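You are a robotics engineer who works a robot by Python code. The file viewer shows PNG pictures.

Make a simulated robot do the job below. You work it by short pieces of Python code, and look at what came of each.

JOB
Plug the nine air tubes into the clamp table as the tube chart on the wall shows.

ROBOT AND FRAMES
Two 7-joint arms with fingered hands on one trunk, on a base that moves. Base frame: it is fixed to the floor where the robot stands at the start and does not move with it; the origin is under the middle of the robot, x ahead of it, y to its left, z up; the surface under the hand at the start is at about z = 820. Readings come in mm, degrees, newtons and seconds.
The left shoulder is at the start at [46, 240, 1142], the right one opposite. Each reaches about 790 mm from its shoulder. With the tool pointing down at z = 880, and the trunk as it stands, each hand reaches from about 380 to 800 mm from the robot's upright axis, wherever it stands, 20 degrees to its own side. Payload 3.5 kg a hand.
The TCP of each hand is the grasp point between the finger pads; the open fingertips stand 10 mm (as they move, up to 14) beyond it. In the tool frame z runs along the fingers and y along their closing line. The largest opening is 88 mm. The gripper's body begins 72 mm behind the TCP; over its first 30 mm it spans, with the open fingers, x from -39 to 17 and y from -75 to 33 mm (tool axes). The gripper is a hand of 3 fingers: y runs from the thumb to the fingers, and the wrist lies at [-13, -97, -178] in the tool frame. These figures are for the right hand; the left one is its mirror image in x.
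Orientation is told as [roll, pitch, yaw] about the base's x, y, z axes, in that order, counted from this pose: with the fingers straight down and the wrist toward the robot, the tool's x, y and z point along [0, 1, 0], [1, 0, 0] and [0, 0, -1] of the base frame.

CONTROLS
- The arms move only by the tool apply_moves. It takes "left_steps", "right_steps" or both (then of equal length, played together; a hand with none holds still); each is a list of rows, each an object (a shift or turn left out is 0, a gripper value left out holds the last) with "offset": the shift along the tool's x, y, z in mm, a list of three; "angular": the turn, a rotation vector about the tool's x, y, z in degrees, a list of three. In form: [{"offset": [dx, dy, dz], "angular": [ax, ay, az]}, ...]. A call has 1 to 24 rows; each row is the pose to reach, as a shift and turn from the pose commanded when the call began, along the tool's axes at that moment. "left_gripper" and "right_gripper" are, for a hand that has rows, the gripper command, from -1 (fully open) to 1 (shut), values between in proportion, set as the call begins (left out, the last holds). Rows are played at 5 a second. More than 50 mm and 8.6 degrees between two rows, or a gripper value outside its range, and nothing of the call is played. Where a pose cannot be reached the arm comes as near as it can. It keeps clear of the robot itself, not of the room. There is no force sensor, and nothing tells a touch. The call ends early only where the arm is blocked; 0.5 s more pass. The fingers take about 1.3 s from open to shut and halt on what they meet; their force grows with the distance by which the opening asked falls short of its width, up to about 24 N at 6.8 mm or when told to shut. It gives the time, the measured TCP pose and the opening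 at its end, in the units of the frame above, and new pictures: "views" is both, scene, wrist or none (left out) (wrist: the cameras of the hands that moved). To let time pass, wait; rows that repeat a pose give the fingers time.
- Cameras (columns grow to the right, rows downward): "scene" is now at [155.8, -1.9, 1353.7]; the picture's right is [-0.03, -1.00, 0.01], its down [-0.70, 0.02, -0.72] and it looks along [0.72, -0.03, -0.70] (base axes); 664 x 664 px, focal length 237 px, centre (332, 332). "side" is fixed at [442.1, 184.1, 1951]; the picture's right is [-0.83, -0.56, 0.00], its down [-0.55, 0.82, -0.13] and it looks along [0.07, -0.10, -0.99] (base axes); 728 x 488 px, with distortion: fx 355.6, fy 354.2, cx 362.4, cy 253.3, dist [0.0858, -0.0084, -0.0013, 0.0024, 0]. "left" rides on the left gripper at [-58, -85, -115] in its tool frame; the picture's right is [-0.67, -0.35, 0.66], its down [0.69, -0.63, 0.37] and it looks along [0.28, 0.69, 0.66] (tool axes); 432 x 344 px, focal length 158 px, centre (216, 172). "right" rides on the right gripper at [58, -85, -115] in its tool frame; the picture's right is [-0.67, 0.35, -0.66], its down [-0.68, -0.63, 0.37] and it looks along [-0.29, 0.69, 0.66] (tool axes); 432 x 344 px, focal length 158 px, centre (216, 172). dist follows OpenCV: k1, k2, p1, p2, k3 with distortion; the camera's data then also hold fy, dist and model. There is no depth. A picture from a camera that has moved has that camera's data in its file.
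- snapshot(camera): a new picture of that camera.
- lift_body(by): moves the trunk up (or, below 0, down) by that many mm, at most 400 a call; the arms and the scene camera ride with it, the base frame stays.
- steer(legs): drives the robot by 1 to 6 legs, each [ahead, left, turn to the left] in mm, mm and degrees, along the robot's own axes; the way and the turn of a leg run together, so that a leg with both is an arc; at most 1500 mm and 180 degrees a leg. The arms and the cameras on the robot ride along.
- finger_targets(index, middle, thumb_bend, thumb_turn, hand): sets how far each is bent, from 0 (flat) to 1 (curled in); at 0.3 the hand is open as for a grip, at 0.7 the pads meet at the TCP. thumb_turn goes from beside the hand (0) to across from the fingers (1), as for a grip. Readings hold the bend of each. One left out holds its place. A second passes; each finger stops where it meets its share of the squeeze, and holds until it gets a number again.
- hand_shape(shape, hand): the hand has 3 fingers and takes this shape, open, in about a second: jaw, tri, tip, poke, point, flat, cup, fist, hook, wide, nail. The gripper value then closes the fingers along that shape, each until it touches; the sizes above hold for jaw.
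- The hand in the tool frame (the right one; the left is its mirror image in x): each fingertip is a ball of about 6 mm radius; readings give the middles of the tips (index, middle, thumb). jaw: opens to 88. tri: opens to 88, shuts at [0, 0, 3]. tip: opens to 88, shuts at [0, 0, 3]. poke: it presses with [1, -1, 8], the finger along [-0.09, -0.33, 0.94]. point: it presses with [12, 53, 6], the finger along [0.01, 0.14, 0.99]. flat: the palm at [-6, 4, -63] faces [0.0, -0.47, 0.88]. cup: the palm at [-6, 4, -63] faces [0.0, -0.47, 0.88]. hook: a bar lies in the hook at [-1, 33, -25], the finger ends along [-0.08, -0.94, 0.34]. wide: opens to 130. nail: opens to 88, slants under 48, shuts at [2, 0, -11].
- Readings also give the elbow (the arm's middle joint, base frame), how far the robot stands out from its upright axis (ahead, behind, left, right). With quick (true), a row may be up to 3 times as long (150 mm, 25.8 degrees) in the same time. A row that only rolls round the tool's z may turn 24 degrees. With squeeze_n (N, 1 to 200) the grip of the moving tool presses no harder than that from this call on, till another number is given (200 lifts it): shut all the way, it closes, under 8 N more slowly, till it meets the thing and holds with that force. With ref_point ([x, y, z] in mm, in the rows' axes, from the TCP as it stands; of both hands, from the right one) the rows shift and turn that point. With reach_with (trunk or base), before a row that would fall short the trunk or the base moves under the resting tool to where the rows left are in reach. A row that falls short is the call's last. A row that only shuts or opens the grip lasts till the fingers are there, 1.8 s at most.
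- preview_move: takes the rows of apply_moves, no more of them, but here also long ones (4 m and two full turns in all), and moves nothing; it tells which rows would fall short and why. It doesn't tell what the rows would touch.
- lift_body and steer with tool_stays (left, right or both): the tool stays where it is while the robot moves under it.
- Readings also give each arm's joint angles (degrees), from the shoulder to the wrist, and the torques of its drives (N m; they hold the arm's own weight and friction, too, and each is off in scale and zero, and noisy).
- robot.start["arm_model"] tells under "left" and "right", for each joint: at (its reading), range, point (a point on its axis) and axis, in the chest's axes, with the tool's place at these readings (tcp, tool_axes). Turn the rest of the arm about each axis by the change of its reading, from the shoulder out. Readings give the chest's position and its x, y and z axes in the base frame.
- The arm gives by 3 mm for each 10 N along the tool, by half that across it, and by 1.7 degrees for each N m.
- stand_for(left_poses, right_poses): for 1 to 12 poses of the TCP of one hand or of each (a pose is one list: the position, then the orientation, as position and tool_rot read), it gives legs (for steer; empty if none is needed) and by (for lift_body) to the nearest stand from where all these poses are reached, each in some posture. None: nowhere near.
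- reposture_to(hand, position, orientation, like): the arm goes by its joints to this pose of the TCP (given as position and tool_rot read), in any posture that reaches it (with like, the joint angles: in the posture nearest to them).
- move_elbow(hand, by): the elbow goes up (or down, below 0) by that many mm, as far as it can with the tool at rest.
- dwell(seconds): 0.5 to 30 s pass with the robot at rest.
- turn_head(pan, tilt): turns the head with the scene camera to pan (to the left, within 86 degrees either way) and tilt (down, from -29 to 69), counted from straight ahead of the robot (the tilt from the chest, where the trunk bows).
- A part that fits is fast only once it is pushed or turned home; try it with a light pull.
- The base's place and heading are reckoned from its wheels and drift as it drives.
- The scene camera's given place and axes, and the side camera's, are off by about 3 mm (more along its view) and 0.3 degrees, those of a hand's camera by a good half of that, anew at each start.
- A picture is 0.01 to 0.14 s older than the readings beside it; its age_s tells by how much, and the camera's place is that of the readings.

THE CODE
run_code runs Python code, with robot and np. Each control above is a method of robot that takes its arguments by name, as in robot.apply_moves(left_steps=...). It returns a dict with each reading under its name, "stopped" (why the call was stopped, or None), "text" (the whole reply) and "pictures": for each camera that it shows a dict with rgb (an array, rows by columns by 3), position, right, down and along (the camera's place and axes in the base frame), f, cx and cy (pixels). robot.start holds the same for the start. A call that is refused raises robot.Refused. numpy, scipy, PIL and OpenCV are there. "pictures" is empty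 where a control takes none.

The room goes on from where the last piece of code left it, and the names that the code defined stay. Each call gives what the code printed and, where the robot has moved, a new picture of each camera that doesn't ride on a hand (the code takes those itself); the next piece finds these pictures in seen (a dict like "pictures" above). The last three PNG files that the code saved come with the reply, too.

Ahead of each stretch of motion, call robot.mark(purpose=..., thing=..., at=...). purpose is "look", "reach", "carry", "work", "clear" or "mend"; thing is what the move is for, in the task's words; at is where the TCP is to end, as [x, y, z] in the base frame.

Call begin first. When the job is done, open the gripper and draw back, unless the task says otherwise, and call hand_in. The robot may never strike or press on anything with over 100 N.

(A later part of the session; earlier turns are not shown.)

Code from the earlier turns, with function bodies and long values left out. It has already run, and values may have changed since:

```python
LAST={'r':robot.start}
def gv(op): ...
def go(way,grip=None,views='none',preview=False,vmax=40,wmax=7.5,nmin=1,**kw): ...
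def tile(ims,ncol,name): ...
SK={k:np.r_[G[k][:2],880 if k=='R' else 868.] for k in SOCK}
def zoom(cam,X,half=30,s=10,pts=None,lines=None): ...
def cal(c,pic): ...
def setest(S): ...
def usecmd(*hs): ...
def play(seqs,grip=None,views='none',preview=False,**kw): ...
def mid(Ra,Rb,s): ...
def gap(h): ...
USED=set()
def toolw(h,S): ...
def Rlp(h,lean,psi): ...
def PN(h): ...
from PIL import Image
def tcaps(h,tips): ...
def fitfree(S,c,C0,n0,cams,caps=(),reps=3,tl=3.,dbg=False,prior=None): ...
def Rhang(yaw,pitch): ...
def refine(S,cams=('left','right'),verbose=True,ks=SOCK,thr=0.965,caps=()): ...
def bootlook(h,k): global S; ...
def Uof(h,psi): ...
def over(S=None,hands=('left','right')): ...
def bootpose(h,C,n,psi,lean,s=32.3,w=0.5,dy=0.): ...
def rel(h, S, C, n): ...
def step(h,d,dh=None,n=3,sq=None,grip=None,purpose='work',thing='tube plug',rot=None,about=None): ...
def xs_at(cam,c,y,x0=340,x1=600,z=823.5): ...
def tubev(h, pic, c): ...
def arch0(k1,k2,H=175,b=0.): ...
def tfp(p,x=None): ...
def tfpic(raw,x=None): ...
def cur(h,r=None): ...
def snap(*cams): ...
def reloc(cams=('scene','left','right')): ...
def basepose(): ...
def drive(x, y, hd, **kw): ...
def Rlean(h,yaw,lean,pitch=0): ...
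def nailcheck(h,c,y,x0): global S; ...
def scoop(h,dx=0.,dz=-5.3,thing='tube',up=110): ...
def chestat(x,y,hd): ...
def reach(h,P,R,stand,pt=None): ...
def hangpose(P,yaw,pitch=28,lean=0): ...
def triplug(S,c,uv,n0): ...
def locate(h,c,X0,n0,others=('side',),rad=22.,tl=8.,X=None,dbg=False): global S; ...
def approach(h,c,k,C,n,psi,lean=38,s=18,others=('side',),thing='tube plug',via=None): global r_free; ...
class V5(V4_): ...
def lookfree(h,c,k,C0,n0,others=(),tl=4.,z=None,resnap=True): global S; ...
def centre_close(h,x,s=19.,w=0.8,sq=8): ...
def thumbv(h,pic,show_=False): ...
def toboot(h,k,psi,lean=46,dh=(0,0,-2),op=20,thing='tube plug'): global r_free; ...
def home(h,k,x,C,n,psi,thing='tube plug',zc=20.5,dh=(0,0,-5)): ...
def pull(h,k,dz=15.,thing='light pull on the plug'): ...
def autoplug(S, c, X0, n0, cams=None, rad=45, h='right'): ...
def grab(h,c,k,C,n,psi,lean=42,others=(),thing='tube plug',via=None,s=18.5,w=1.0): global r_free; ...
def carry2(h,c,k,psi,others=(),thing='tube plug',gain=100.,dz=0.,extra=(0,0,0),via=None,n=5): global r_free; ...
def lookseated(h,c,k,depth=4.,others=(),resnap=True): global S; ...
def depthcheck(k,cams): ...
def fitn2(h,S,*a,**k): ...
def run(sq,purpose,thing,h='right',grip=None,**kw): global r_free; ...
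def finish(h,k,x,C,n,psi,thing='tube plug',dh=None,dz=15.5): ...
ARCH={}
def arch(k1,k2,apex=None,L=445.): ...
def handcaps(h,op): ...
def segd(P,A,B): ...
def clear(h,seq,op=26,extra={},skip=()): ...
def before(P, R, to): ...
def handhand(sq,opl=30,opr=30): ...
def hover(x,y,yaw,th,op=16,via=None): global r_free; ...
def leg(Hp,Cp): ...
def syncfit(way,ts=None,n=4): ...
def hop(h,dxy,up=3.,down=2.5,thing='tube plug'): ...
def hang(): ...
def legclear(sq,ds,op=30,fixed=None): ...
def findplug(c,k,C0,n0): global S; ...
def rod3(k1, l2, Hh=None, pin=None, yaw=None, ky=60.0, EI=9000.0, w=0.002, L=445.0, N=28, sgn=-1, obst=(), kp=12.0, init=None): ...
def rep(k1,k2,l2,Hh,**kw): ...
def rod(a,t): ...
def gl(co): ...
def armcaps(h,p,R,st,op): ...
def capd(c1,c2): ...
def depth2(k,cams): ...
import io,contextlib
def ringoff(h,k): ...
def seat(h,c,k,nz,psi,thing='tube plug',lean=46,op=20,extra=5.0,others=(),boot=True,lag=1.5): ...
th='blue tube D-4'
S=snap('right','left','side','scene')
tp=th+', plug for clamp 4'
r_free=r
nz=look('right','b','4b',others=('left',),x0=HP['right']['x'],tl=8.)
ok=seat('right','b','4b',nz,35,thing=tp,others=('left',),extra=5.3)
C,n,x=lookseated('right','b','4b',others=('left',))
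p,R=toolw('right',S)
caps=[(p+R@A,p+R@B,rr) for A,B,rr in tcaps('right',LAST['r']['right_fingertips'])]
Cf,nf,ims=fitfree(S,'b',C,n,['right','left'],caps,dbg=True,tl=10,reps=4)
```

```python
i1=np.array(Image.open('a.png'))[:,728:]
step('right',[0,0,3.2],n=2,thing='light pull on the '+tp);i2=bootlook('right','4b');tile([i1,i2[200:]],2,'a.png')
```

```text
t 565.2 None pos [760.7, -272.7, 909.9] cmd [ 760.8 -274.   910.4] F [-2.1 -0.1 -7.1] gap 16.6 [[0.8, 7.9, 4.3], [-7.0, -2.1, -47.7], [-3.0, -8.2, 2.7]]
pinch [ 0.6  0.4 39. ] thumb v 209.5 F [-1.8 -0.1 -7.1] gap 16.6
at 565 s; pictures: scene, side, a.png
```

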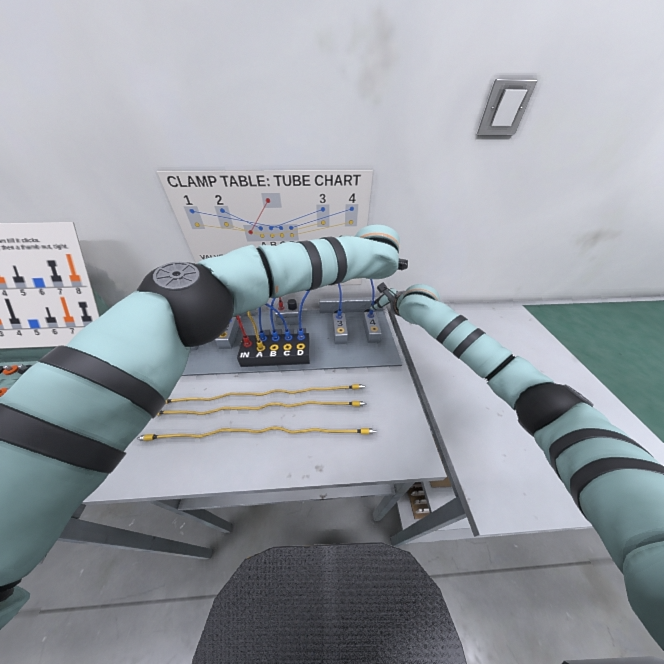

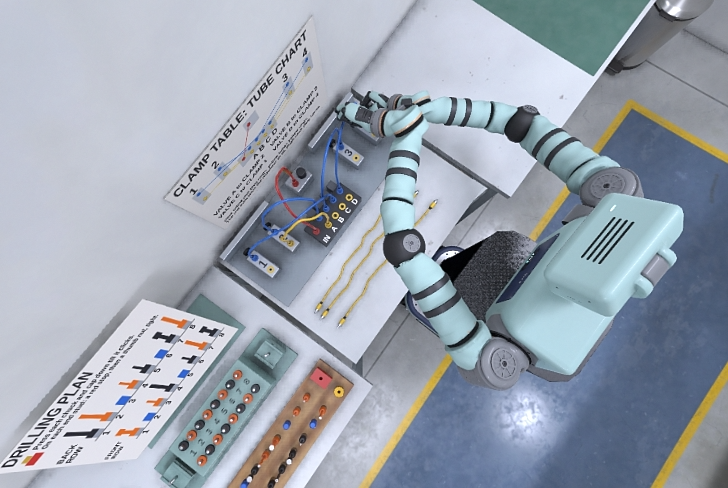

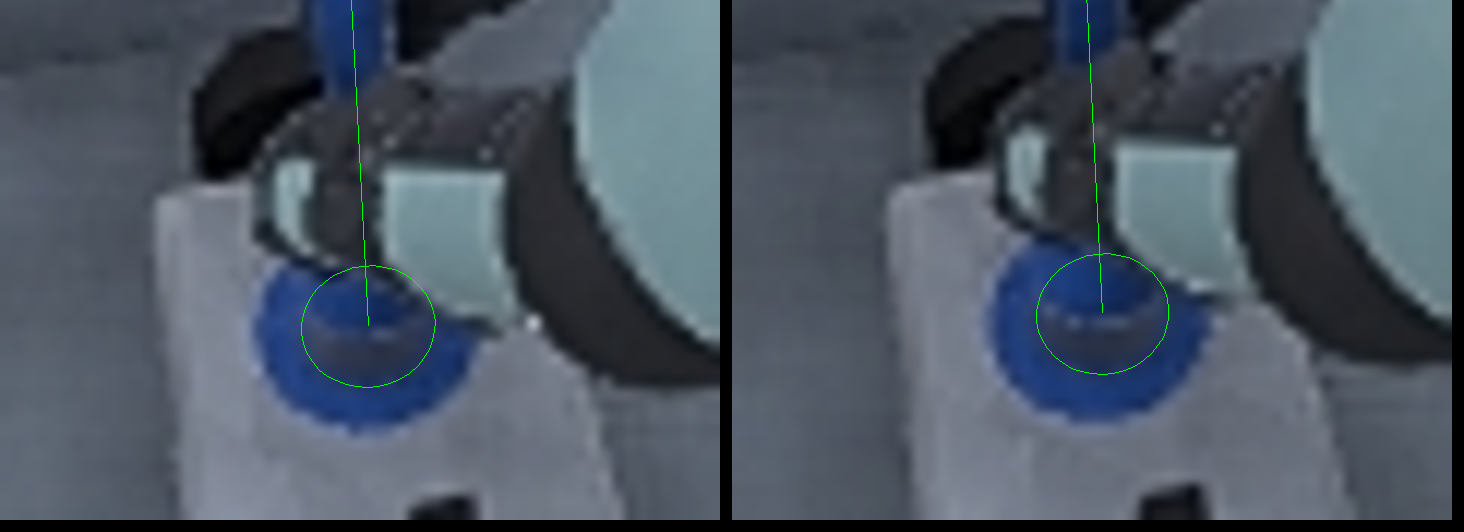

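```python
USED.add('4b');ARCH['Db']=arch('Db','4b')
usecmd('left','right');pR,RR=cur('right');pL,RL=cur('left');U=Uof('right',35)
pw,Rw_=np.array((555,-300,985.)),Rlp('right',42,35)
Rp=Rhang(3,0);pl=np.array((441,27,885))-Rp@PN('left')
way={'right':[(pR-28*U+[0,0,8],RR),(np.array([695,-320,940.]),mid(RR,Rw_,.3)),(np.array([615,-315,968.]),mid(RR,Rw_,.6)),(pw,Rw_),(pw,Rw_)],
     'left':[(pL-RL[:,2]*16+[0,0,6],RL),(pL+[-55,15,45],mid(RL,Rp,.1)),(np.array([585,-80,1085.]),mid(RL,Rp,.4)),(np.array([490,-5,990.]),mid(RL,Rp,.8)),(pl,Rp)]}
sq=syncfit(way,[0,.1,.27,.5,.75,1],12)
sq={'right':[(pR+[0,0,-1],RR)]*2+sq['right'],'left':[(pL,RL)]*2+sq['left']}
clear('right',sq['right']);clear('left',sq['left'],36);print(len(sq['left']))
if handhand(sq)>20: r=run(sq,'clear',th,grip={'right':gv(26),'left':gv(36)},squeeze_n=200)
if r:
    S=over();refine(S,['left','right','scene'],verbose=False);cam=cal('left',S['left'])
    for y in(45,36,28,20,10): print(y,xs_at(cam,'y',y,400,560))
    ims=[]
    for k,cams in(('4b',['right']),('3b',['right']),('Db',['right']),('Cb',['right'])):
        with contextlib.redirect_stdout(io.StringIO()):
            try: d_,i_=depth2(k,cams)
            except Exception as e: d_,i_=None,[]
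        print(k,cams,d_);ims+=i_
    tile(ims,5,'a.png')
```

```text
right clearance (mm,row,part) {'R': (267.8, 1, 0), 'Ab': (293.1, 1, 9), 'Ay': (288.4, 1, 9), 'Bb': (79.7, 1, 0), 'Cb': (233.9, 1, 9), 'Db': (8.5, 1, 0)}
left clearance (mm,row,part) {'R': (162.6, 9.7, 3), 'Ab': (164.8, 10.7, 2), 'Ay': (119.5, 11.7, 3), 'Bb': (37.3, 0.3, 2), 'Cb': (139.7, 10.7, 2), 'Db': (6.3, 3.3, 0)}
17
hand-hand (41.0, 0, 9, 9)
t 570.4 stopped None chest [62.6, -81.1, 1143.9]
left [440.8, 29.1, 874.2] [0.0, 0.0, 3.0] open 35.1 tips [[-1.3, 24.7, -9.6], [6.5, -2.7, -40.0], [-1.0, -24.5, -10.8]] elb [393.6, 305.9, 1137.1] q [83.4, 56.9, -91.8, 140.4, 71.0, -109.1, 150.2]
right [553.8, -300.0, 982.8] [48.3, -0.2, -34.9] open 25.1 tips [[-0.8, 18.3, 3.8], [-7.7, -2.4, -40.2], [-0.3, -20.4, 3.5]] elb [216.1, -573.0, 1023.2] q [35.2, 62.2, -25.6, 130.0, 52.1, -77.4, 133.2]
left gap 49.2
45 [443.2, 502.6, 538.5]
36 [444.3, 505.8, 540.9]
28 [446.3, 508.1, 543.3]
20 [448.0, 508.8, 545.4]
10 [448.0, 508.0, 545.2]
4b ['right'] 19.0
3b ['right'] 17.4
Db ['right'] 17.6
Cb ['right'] 18.2
at 570 s; pictures: scene, side, b.png, a.png
```

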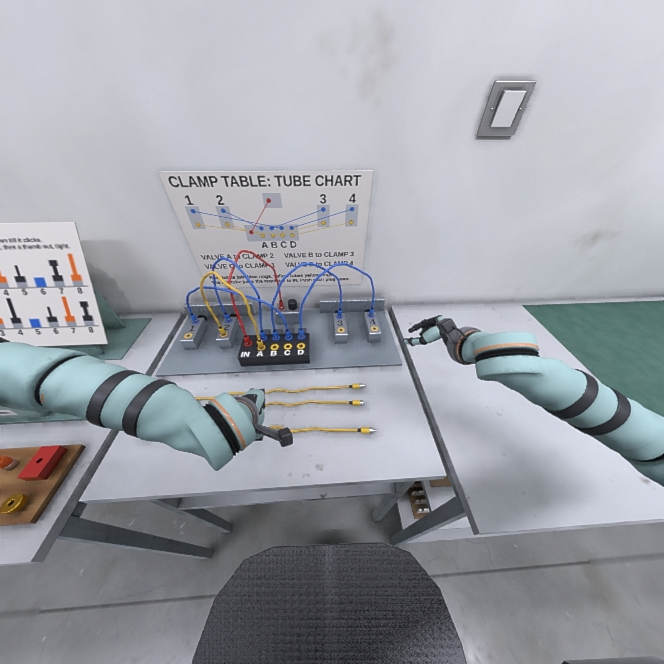

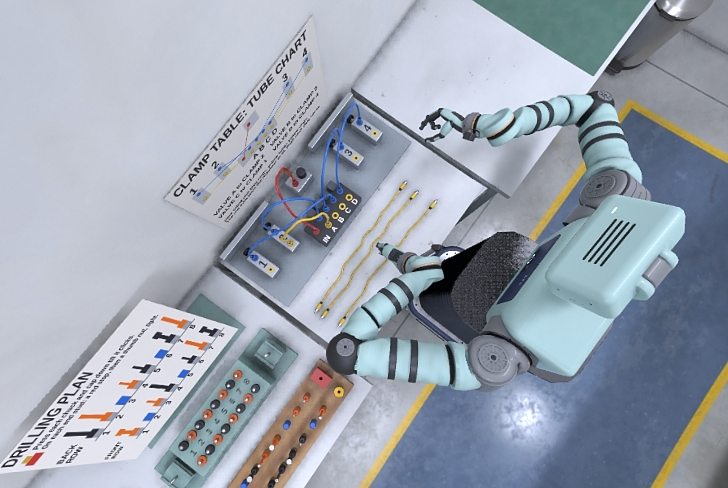

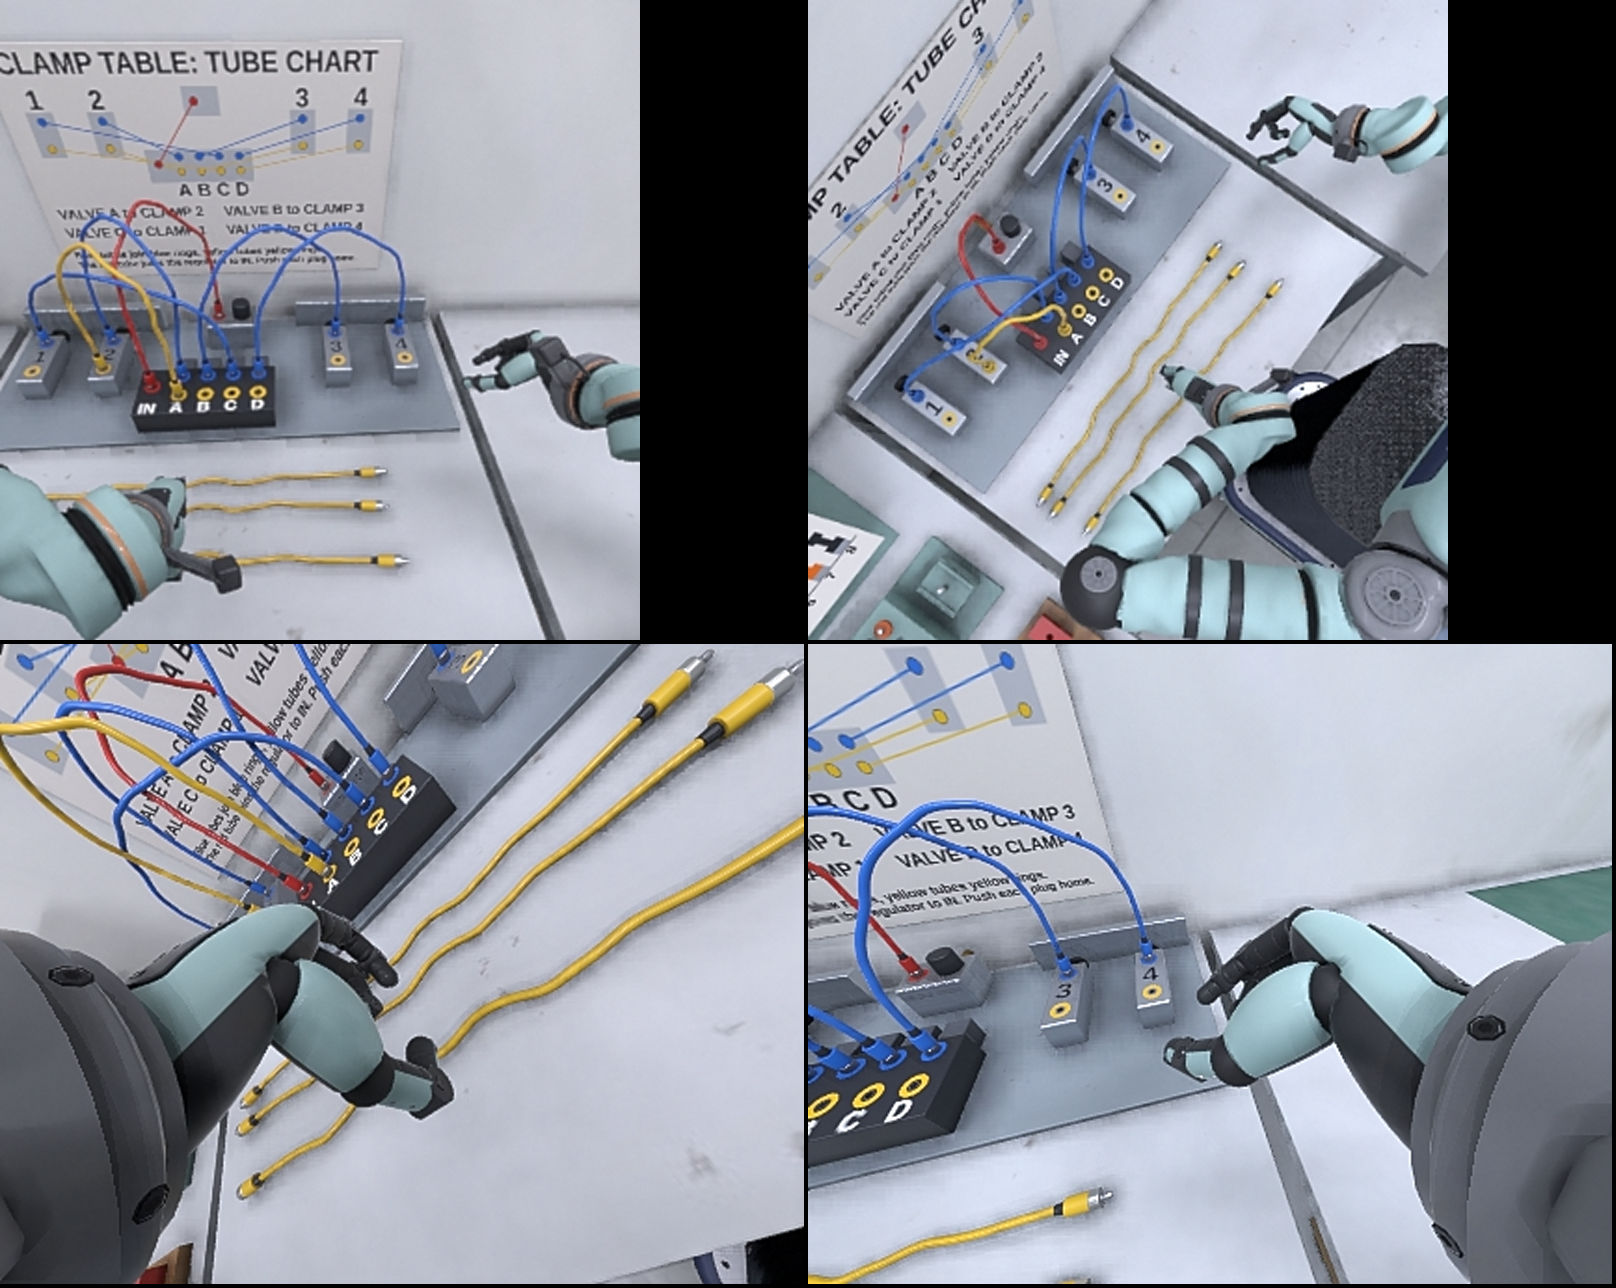

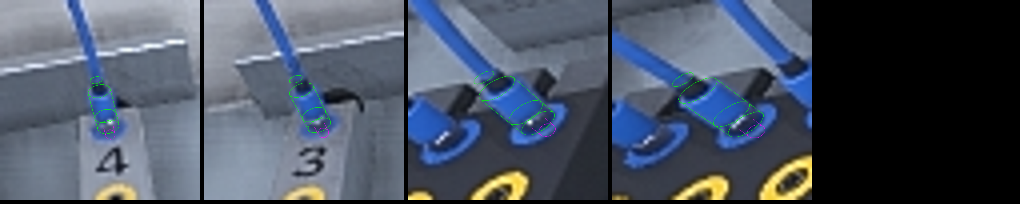

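```python
th='yellow tube B-3'
r=hover(446.8,27,3,th,op=16)
if r: nailcheck('left','y',28,446.3)
```

```text
t 571.3 stopped None chest [62.7, -80.9, 1143.9]
left [448.6, 29.3, 820.8] [0.1, 0.0, 3.0] open 20.6 tips [[-0.7, 13.8, -10.1], [6.5, -2.7, -40.0], [-0.9, -18.0, -11.0]] elb [392.0, 303.5, 1097.8] q [75.9, 53.5, -94.5, 133.8, 59.8, -105.1, 147.3]
right [553.7, -299.8, 983.1] [48.3, -0.3, -34.9] open 25.1 tips [[-0.8, 18.3, 3.8], [-7.7, -2.4, -40.2], [-0.3, -20.4, 3.5]] elb [216.1, -573.0, 1023.2] q [35.2, 62.2, -25.6, 130.1, 52.1, -77.5, 133.3]
left gap 31.8
tips [461.1  28.9 830.5] [429.4  27.1 831.5] track [-0.5  0.4  0.1]
28 b [] y [447.1]
21 b [] y [448.2]
14 b [] y [448.7]
6 b [] y [447.9]
at 571 s; pictures: scene, side, a.png
```

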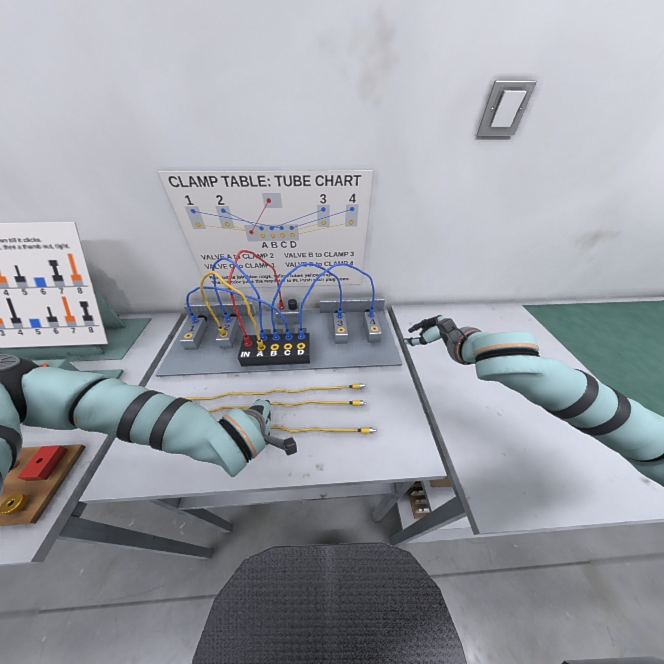

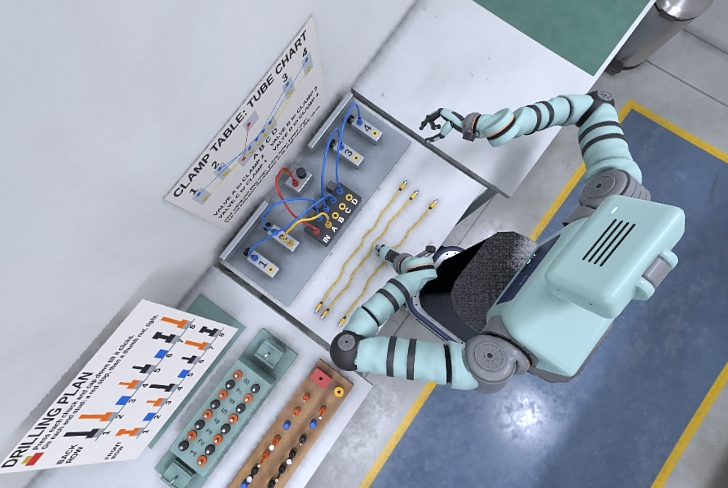

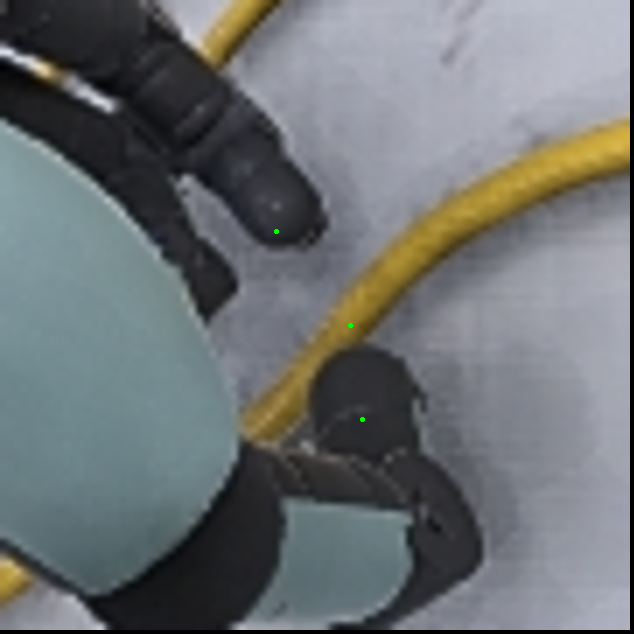

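```python
r=scoop('left',dx=.8,dz=-5.4,thing=th,up=38)
S=snap('left');cam=cal('left',S['left']);p,R=toolw('left',S);tile([zoom(cam,p+R@PN('left'),60,5)],1,'a.png')
```

```text
t 572.0 None pos [447.3, 29.8, 815.5] cmd [448.5  28.6 814.9] F [-0.3  0.   1.3] gap 28.5 [[-1.7, 12.9, -10.7], [6.5, -2.7, -40.0], [-1.8, -15.6, -11.4]]
t 573.1 None pos [447.7, 28.6, 816.8] cmd [448.5  28.6 814.9] F [0.2 0.7 5.8] gap 15.0 [[-2.7, 5.0, -8.6], [6.5, -2.7, -40.0], [-1.9, -10.0, -9.5]]
0.8 [[-3.4, 5.5, -9.8], [6.6, -1.2, -48.2], [-1.7, -10.8, -11.0]] 16.4 [391.8, 303.4, 1121.7]
at 576 s; pictures: scene, side, a.png
```

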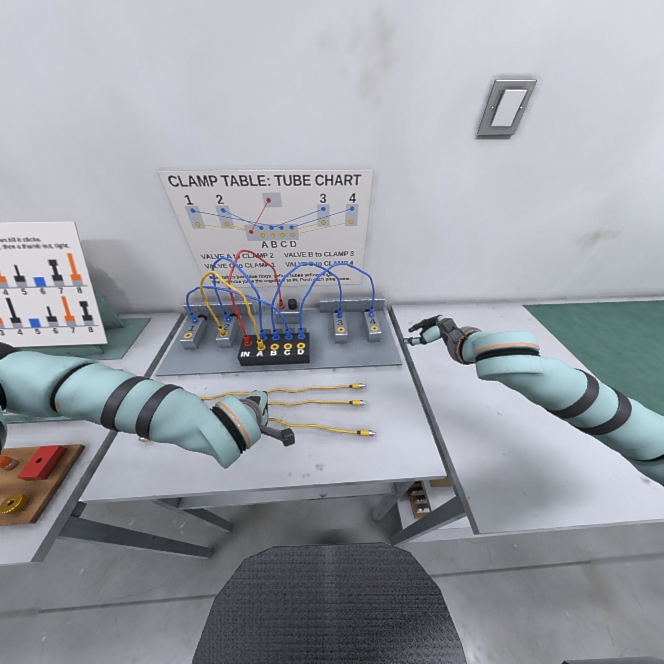

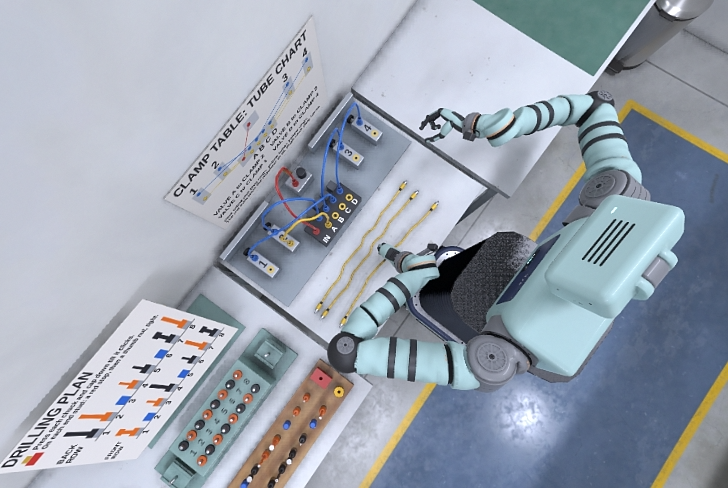

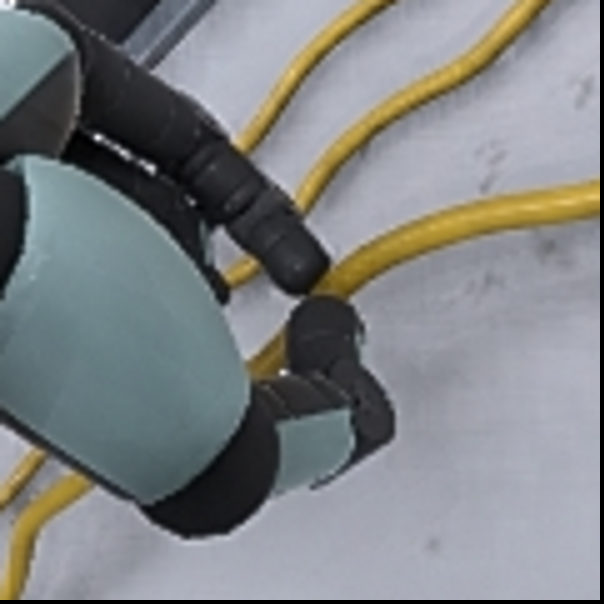

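```python
S=over()
print(hang().round(1), gap('left'), LAST['r']['left_joints'] if 'left_joints' in LAST['r'] else [k for k in LAST['r']])
```

```text
[448.5  26.5 862.7] 16.4 ['stopped', 'text', 'time_s', 'left_position', 'left_tool_rot', 'left_opening', 'left_shape', 'left_bend', 'left_fingertips', 'left_joint angles', 'left_joint torques', 'left_elbow', 'right_position', 'right_tool_rot', 'right_opening', 'right_shape', 'right_bend', 'right_fingertips', 'right_joint angles', 'right_joint torques', 'right_elbow', "left joints allow a turn about the tool's z of", 'trunk travel left (down, up)', 'robot x, y, heading', 'stands out', 'chest position', 'chest axes', 'head pan, tilt', 'pictures']
at 576 s; pictures: b.png
```

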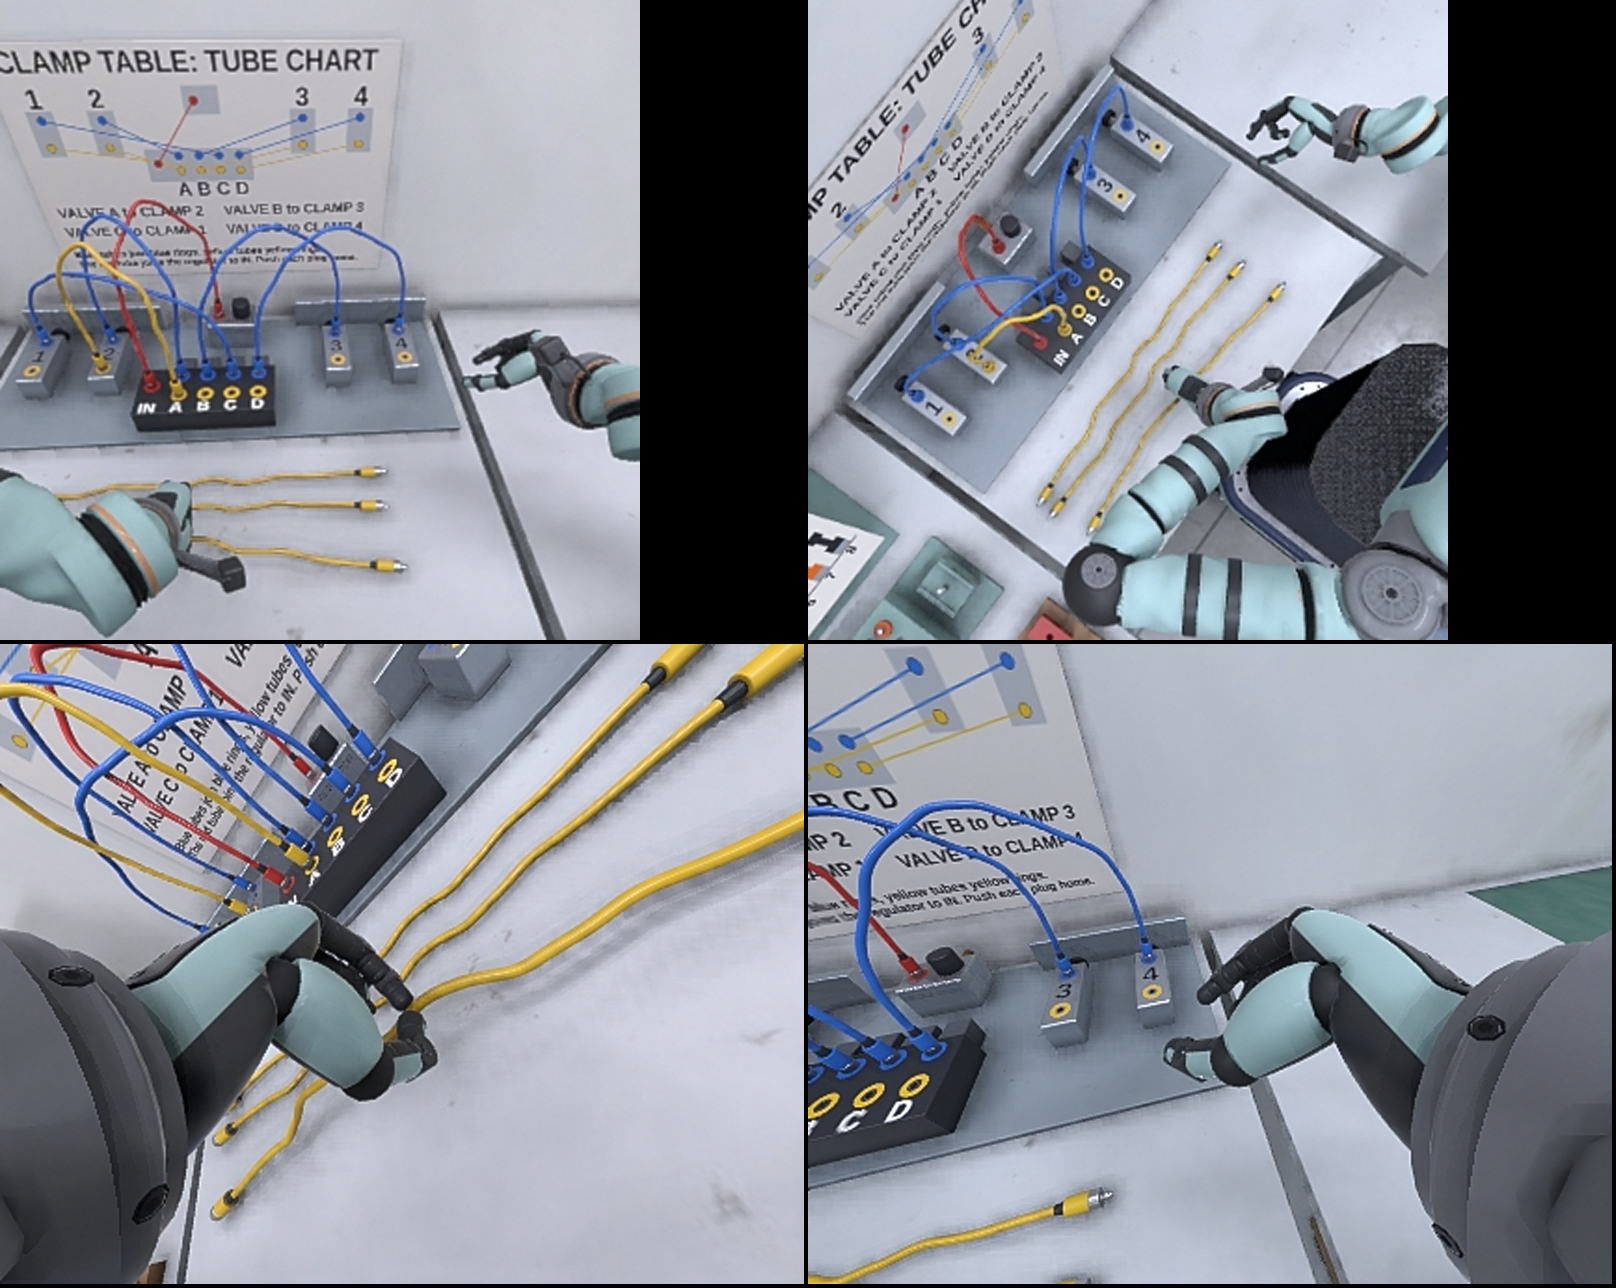

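```python
usecmd('left','right')
th='yellow tube B-3'
print(LAST['r']['left_joint angles'],LAST['r']['right_joint angles'])
k='By';psi=35
C0=SK[k]+[-5,-6,42];dL=np.array([-15,112,-208.]);dR=np.array([25,-112,-175.]);n0=np.array([-.03,.2,-.98]);n0/=np.linalg.norm(n0)
H=C0-dL;print('H',H)
pR,RR=cur('right')
pg,Rg,W=bootpose('right',C0,n0,psi,42,s=18,w=40);print(pg,W)
way={'left':[hangpose((452,5,960),5,3),hangpose((468,-42,1070),9,12),hangpose((560,-85,1128),12,22),hangpose(H+[-14,2,4],14,27),hangpose(H,14,28)],
     'right':[(pR+[0,-2,0],RR),(pR+[0,-4,0],RR),(pR+[0,0,0],mid(RR,Rg,.2)),(np.array([548,-150,965.]),mid(RR,Rg,.7)),(pg,Rg)]}
ts=[0,.17,.36,.56,.8,1]
sq=syncfit(way,ts,14);print(len(sq['left']))
print(play(sq,preview=True)['text'][:500])
clear('left',sq['left'],6);clear('right',sq['right'],34);handhand(sq,4,34);legclear(sq,[dL,dR],34)
for i in range(len(sq['left'])): print(i,(sq['left'][i][0]+sq['left'][i][1]@PN('left')).round(0),sq['right'][i][0].round(0))
```

```text
[80.4, 55.8, -92.7, 137.0, 66.1, -106.5, 147.9] [35.3, 62.3, -25.5, 130.1, 52.3, -77.6, 133.3]
H [ 663.   -98.  1118.7]
[623.4 -20.3 907.3] [0.6 0.8 0.1]
19
every row is in reach
left fingertips at the last pose, as now bent (base frame): [[668.0, -96.0, 1121.0], [643.0, -93.0, 1151.0], [655.0, -99.0, 1114.0]]
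right fingertips at the last pose, as now bent (base frame): [[639.0, -28.0, 902.0], [600.0, -50.0, 922.0], [607.0, -6.0, 908.0]]
left clearance (mm,row,part) {'R': (140.4, 19, 2), 'Ab': (170.4, 19, 2), 'Ay': (156.8, 3, 6), 'Bb': (53.9, 19, 2), 'Cb': (148.1, 19, 0), 'Db': (59.7, 19, 2)}
right clearance (mm,row,part) {'R': (110.6, 19, 0), 'Ab': (87.2, 19, 2), 'Ay': (65.7, 19, 0), 'Bb': (55.4, 19, 2), 'Cb': (36.0, 19, 2), 'Db': (31.7, 19, 4)}
hand-hand (72.8, 12, 9, 9)
leg clearance [[326, 312, 299, 287, 265, 242, 225, 211, 204, 205, 207, 198, 188, 177, 164, 157, 144, 109, 90], [273, 251, 229, 206, 179, 155, 138, 126, 129, 143, 153, 156, 164, 174, 164, 157, 153, 147, 145]]
0 [449.  24. 883.] [ 555. -300.  985.]
1 [450.  17. 914.] [ 555. -301.  985.]
2 [451.   9. 946.] [ 555. -302.  985.]
3 [453.  -1. 979.] [ 555. -302.  985.]
4 [ 457.  -15. 1015.] [ 555. -303.  985.]
5 [ 462.  -31. 1049.] [ 555. -304.  985.]
6 [ 470.  -45. 1074.] [ 555. -304.  985.]
7 [ 490.  -59. 1097.] [ 555. -304.  985.]
8 [ 520.  -73. 1116.] [ 555. -302.  985.]
9 [ 551.  -83. 1127.] [ 555. -301.  985.]
10 [ 575.  -88. 1128.] [ 555. -293.  984.]
11 [ 601.  -91. 1127.] [ 553. -264.  981.]
12 [ 625.  -93. 1125.] [ 550. -221.  976.]
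13 [ 643.  -95. 1124.] [ 548. -175.  970.]
14 [ 651.  -96. 1122.] [ 549. -137.  962.]
15 [ 657.  -97. 1121.] [ 562. -101.  949.]
16 [ 661.  -98. 1120.] [587. -65. 932.]
17 [ 663.  -98. 1119.] [611. -35. 916.]
18 [ 663.  -98. 1119.] [623. -20. 907.]
at 576 s; pictures: scene, side
```

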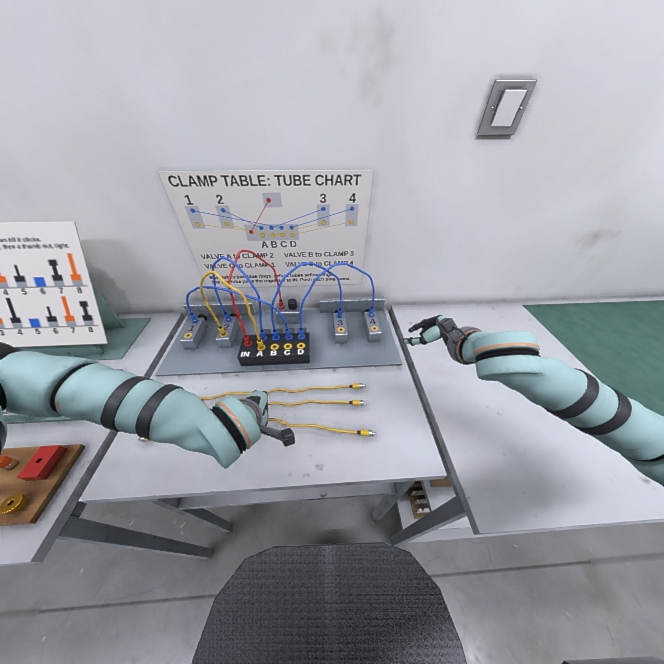

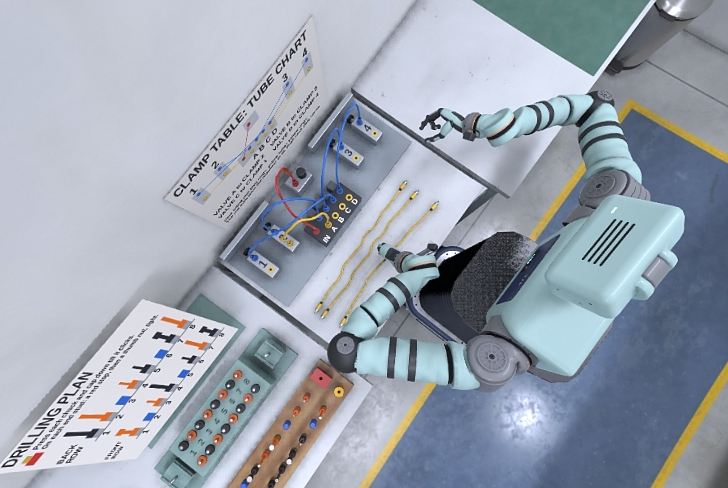

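```python
usecmd('left','right')
r=run(sq,'carry',th,h='left',grip={'right':gv(34)})
C,n=findplug('y',k,C0,n0)
S=over(S)
```

```text
t 580.2 stopped None chest [65.2, -79.4, 1143.1]
left [668.7, -93.7, 1109.1] [-0.3, -28.0, 14.4] open 0.7 tips [[-3.4, 5.5, -9.8], [6.6, -1.2, -48.2], [-1.7, -10.8, -11.0]] elb [429.8, 154.5, 1238.9] q [110.1, 34.2, -81.2, 90.3, 78.4, -114.3, 134.8]
right [622.3, -17.8, 905.3] [56.4, 8.1, -34.7] open 32.1 tips [[0.3, 23.2, 3.6], [-7.7, -2.4, -40.2], [-0.4, -23.2, 1.6]] elb [325.4, -343.3, 944.3] q [53.7, 13.4, -48.7, 94.0, 23.7, -80.3, 148.6]
left gap 16.4
tri [641.3  13.8 898.4] [0.8 1.1 1.6 0.1] ['scene', 'side', 'left', 'right']
centre [641.21  13.   903.89] dir [-0.02  0.18 -0.98] nose [640.52  18.09 876.77] sd [0.04 0.03 0.06 0.09 0.15] rms 0.051 ['scene', 'side', 'left', 'right']
plug - socket [-11.8  -7.   35.1] from hanger [ -22.   110.7 -214.6]
w,y,s,lean,yaw [35.  -2.5 25.1 41.4  0.8]
at 581 s; pictures: scene, side, a.png, b.png
```

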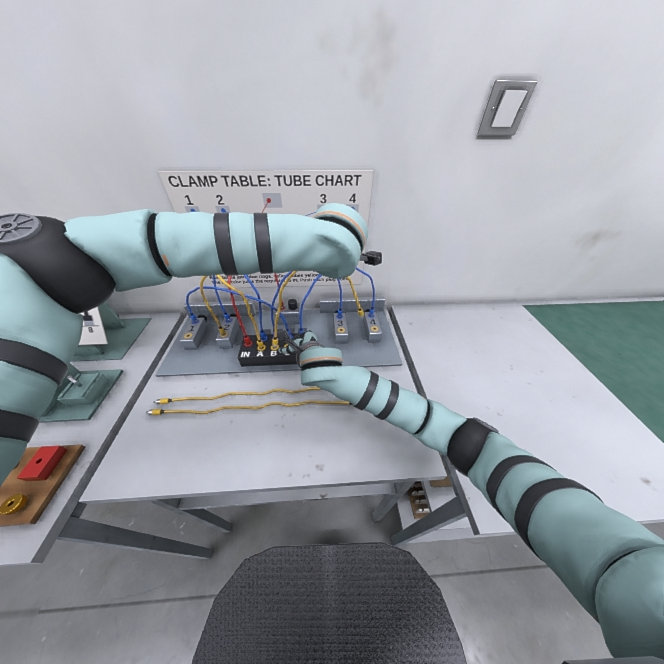

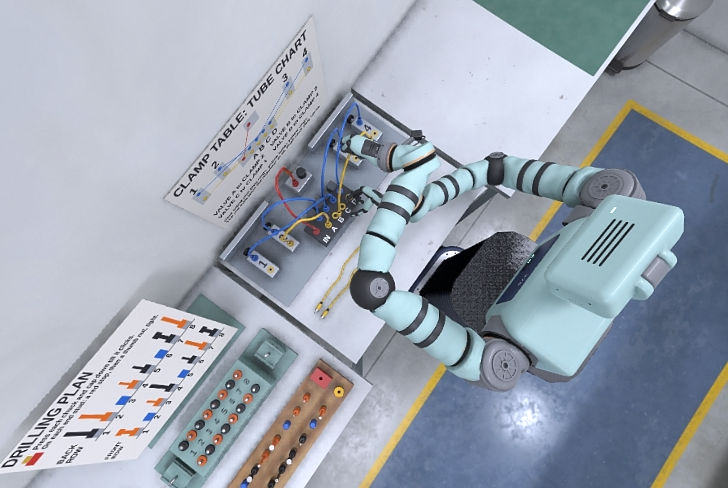

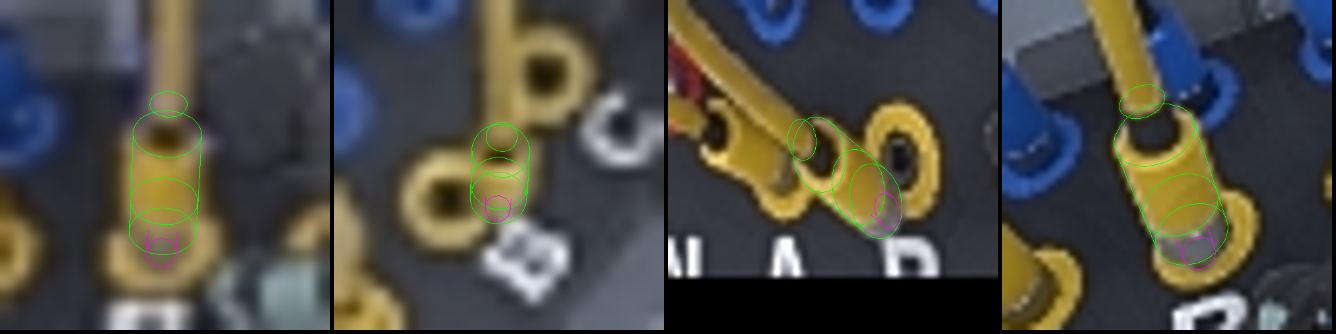

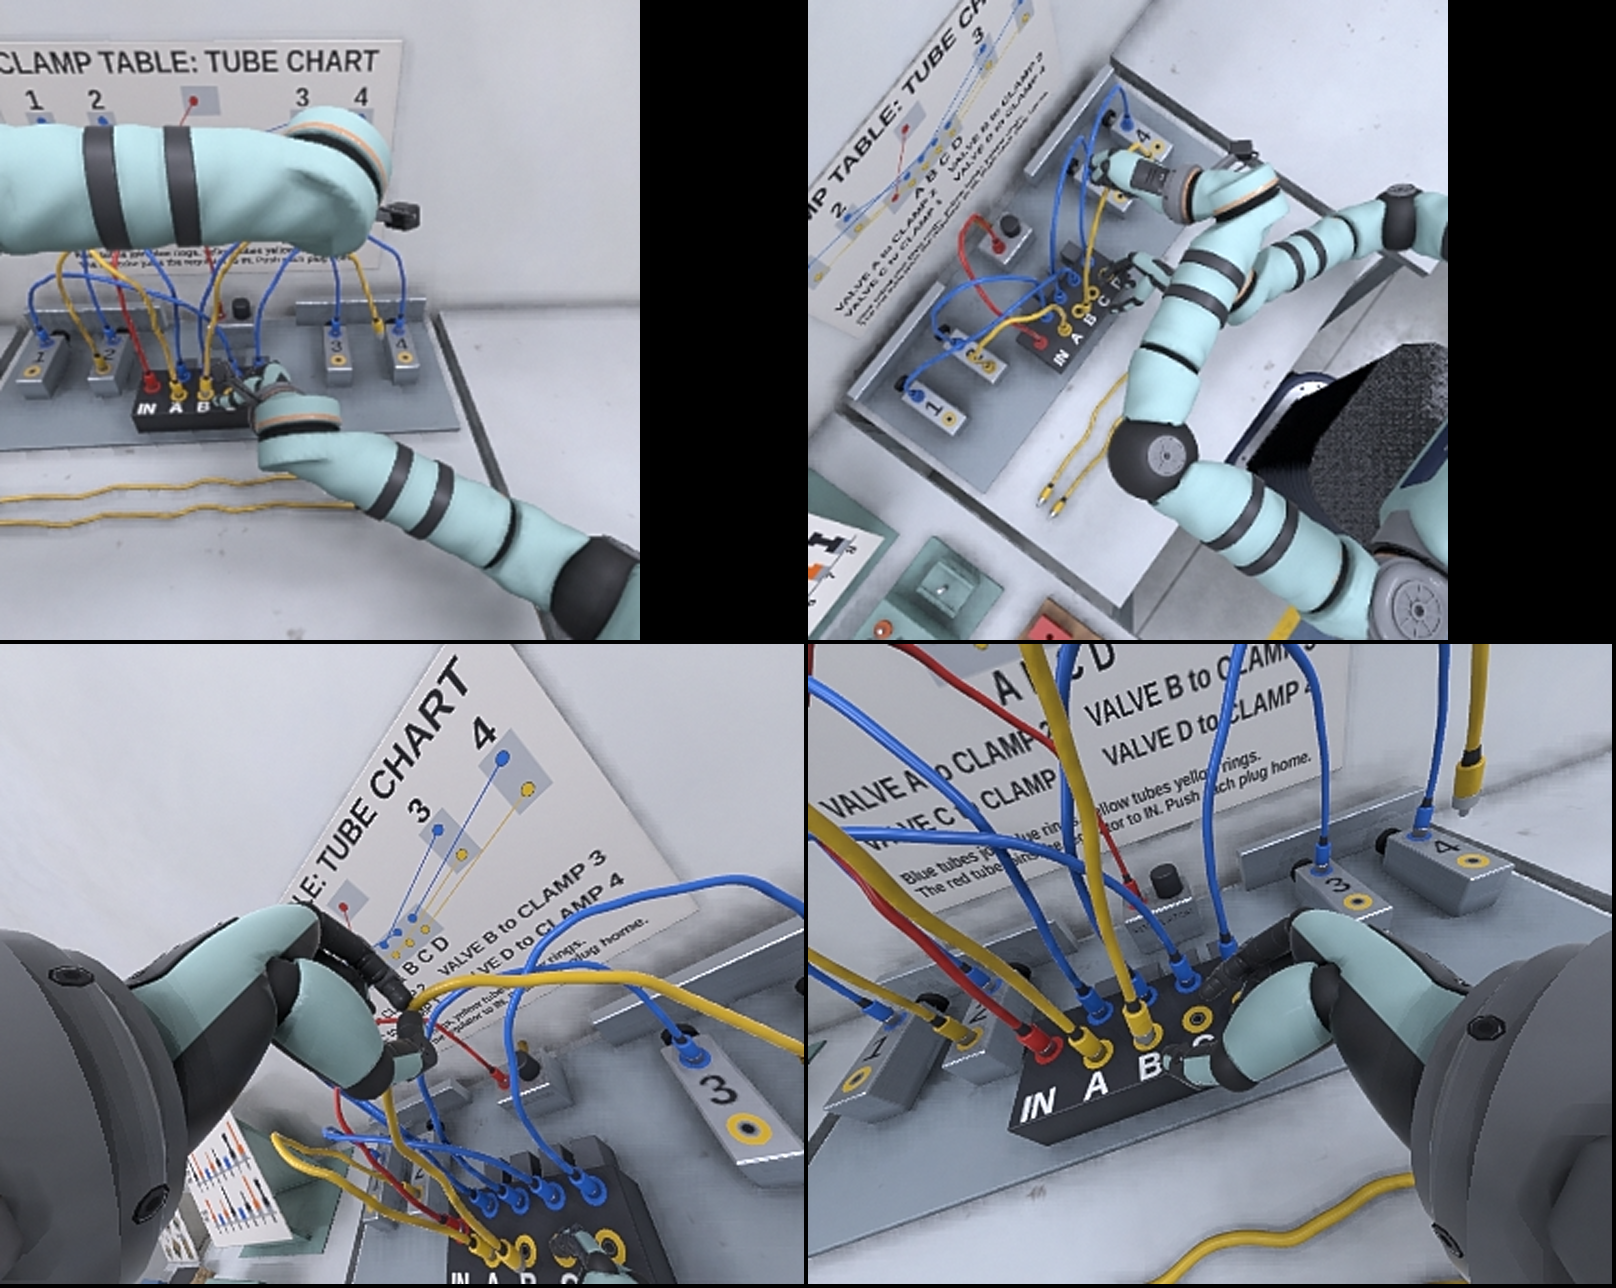

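```python
C,n=findplug('y',k,C,n)
C,n=findplug('y',k,C,n)
```

```text
tri [641.2  13.3 899.5] [1.5 1.  1.9 0.7] ['scene', 'side', 'left', 'right']
centre [641.23  12.94 903.94] dir [-0.02  0.18 -0.98] nose [640.6   17.95 876.81] sd [0.04 0.03 0.06 0.09 0.15] rms 0.05 ['scene', 'side', 'left', 'right']
plug - socket [-11.7  -7.   35.2] from hanger [ -22.   110.6 -214.6]
w,y,s,lean,yaw [35.  -2.4 24.9 41.4  0.9]
tri [641.   13.3 899.6] [1.6 1.2 2.  0.6] ['scene', 'side', 'left', 'right']
centre [641.23  12.93 903.98] dir [-0.02  0.18 -0.98] nose [640.65  17.95 876.84] sd [0.04 0.03 0.06 0.09 0.15] rms 0.05 ['scene', 'side', 'left', 'right']
plug - socket [-11.7  -7.   35.2] from hanger [ -22.   110.6 -214.6]
w,y,s,lean,yaw [35.  -2.5 24.9 41.5  1. ]
at 581 s; pictures: a.png
```

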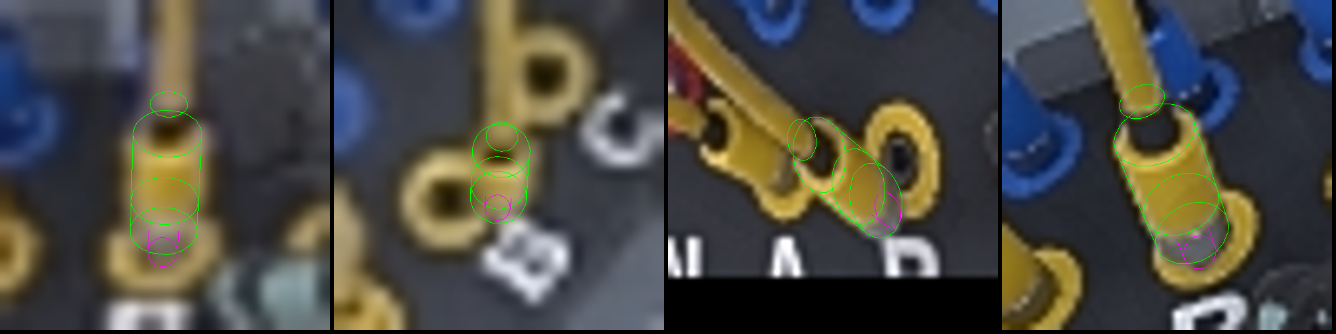

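```python
def around(h,c,k,C,n,psi,lean=42,others=(),thing='tube plug',via=None,s=18.5,w=0.):
    global r_free
    setest({h:S[h]});pR,RR=cur(h);p,R,W=bootpose(h,C,n,psi,lean,s=s,w=w);z=C[2]
    way={h:list(via or [])+[(p-11*W,mid(RR,R,.9)),(p,R)]}
    robot.mark(purpose='reach',thing=thing,at=[float(v) for v in p])
    r=go(way,vmax=16);r_free=r;print('elbow',r[h+'_elbow'])
    C2,n2=lookfree(h,c,k,C,n,others=others,tl=8.,z=z);x=rel(h,S,C2,n2)
    return C2,n2,x
tp='plug of yellow tube B-3'
C=C+[-.5,0,-1.5]
C2,n2,x=around('right','y',k,C,n,psi,others=('left',),thing=tp,w=0.)
```

```text
elbow [337.5, -317.2, 956.0]
centre [643.68  12.73 902.73] dir [-0.02  0.2  -0.98] nose [643.15  18.3  875.7 ] sd [0.04 0.03 0.04 0.1  0.18] rms 0.06 ['right', 'left']
nose-socket [-9.83 -1.67  6.95] top [-9.12 -9.05 42.79] pinch [-11.82  -8.3   34.29] track [ 0.39 -1.04 -0.62]
w,y,s,lean,yaw [ 2.3  1.5 17.8 42.9 -0.9]
at 582 s; pictures: scene, side, a.png
```

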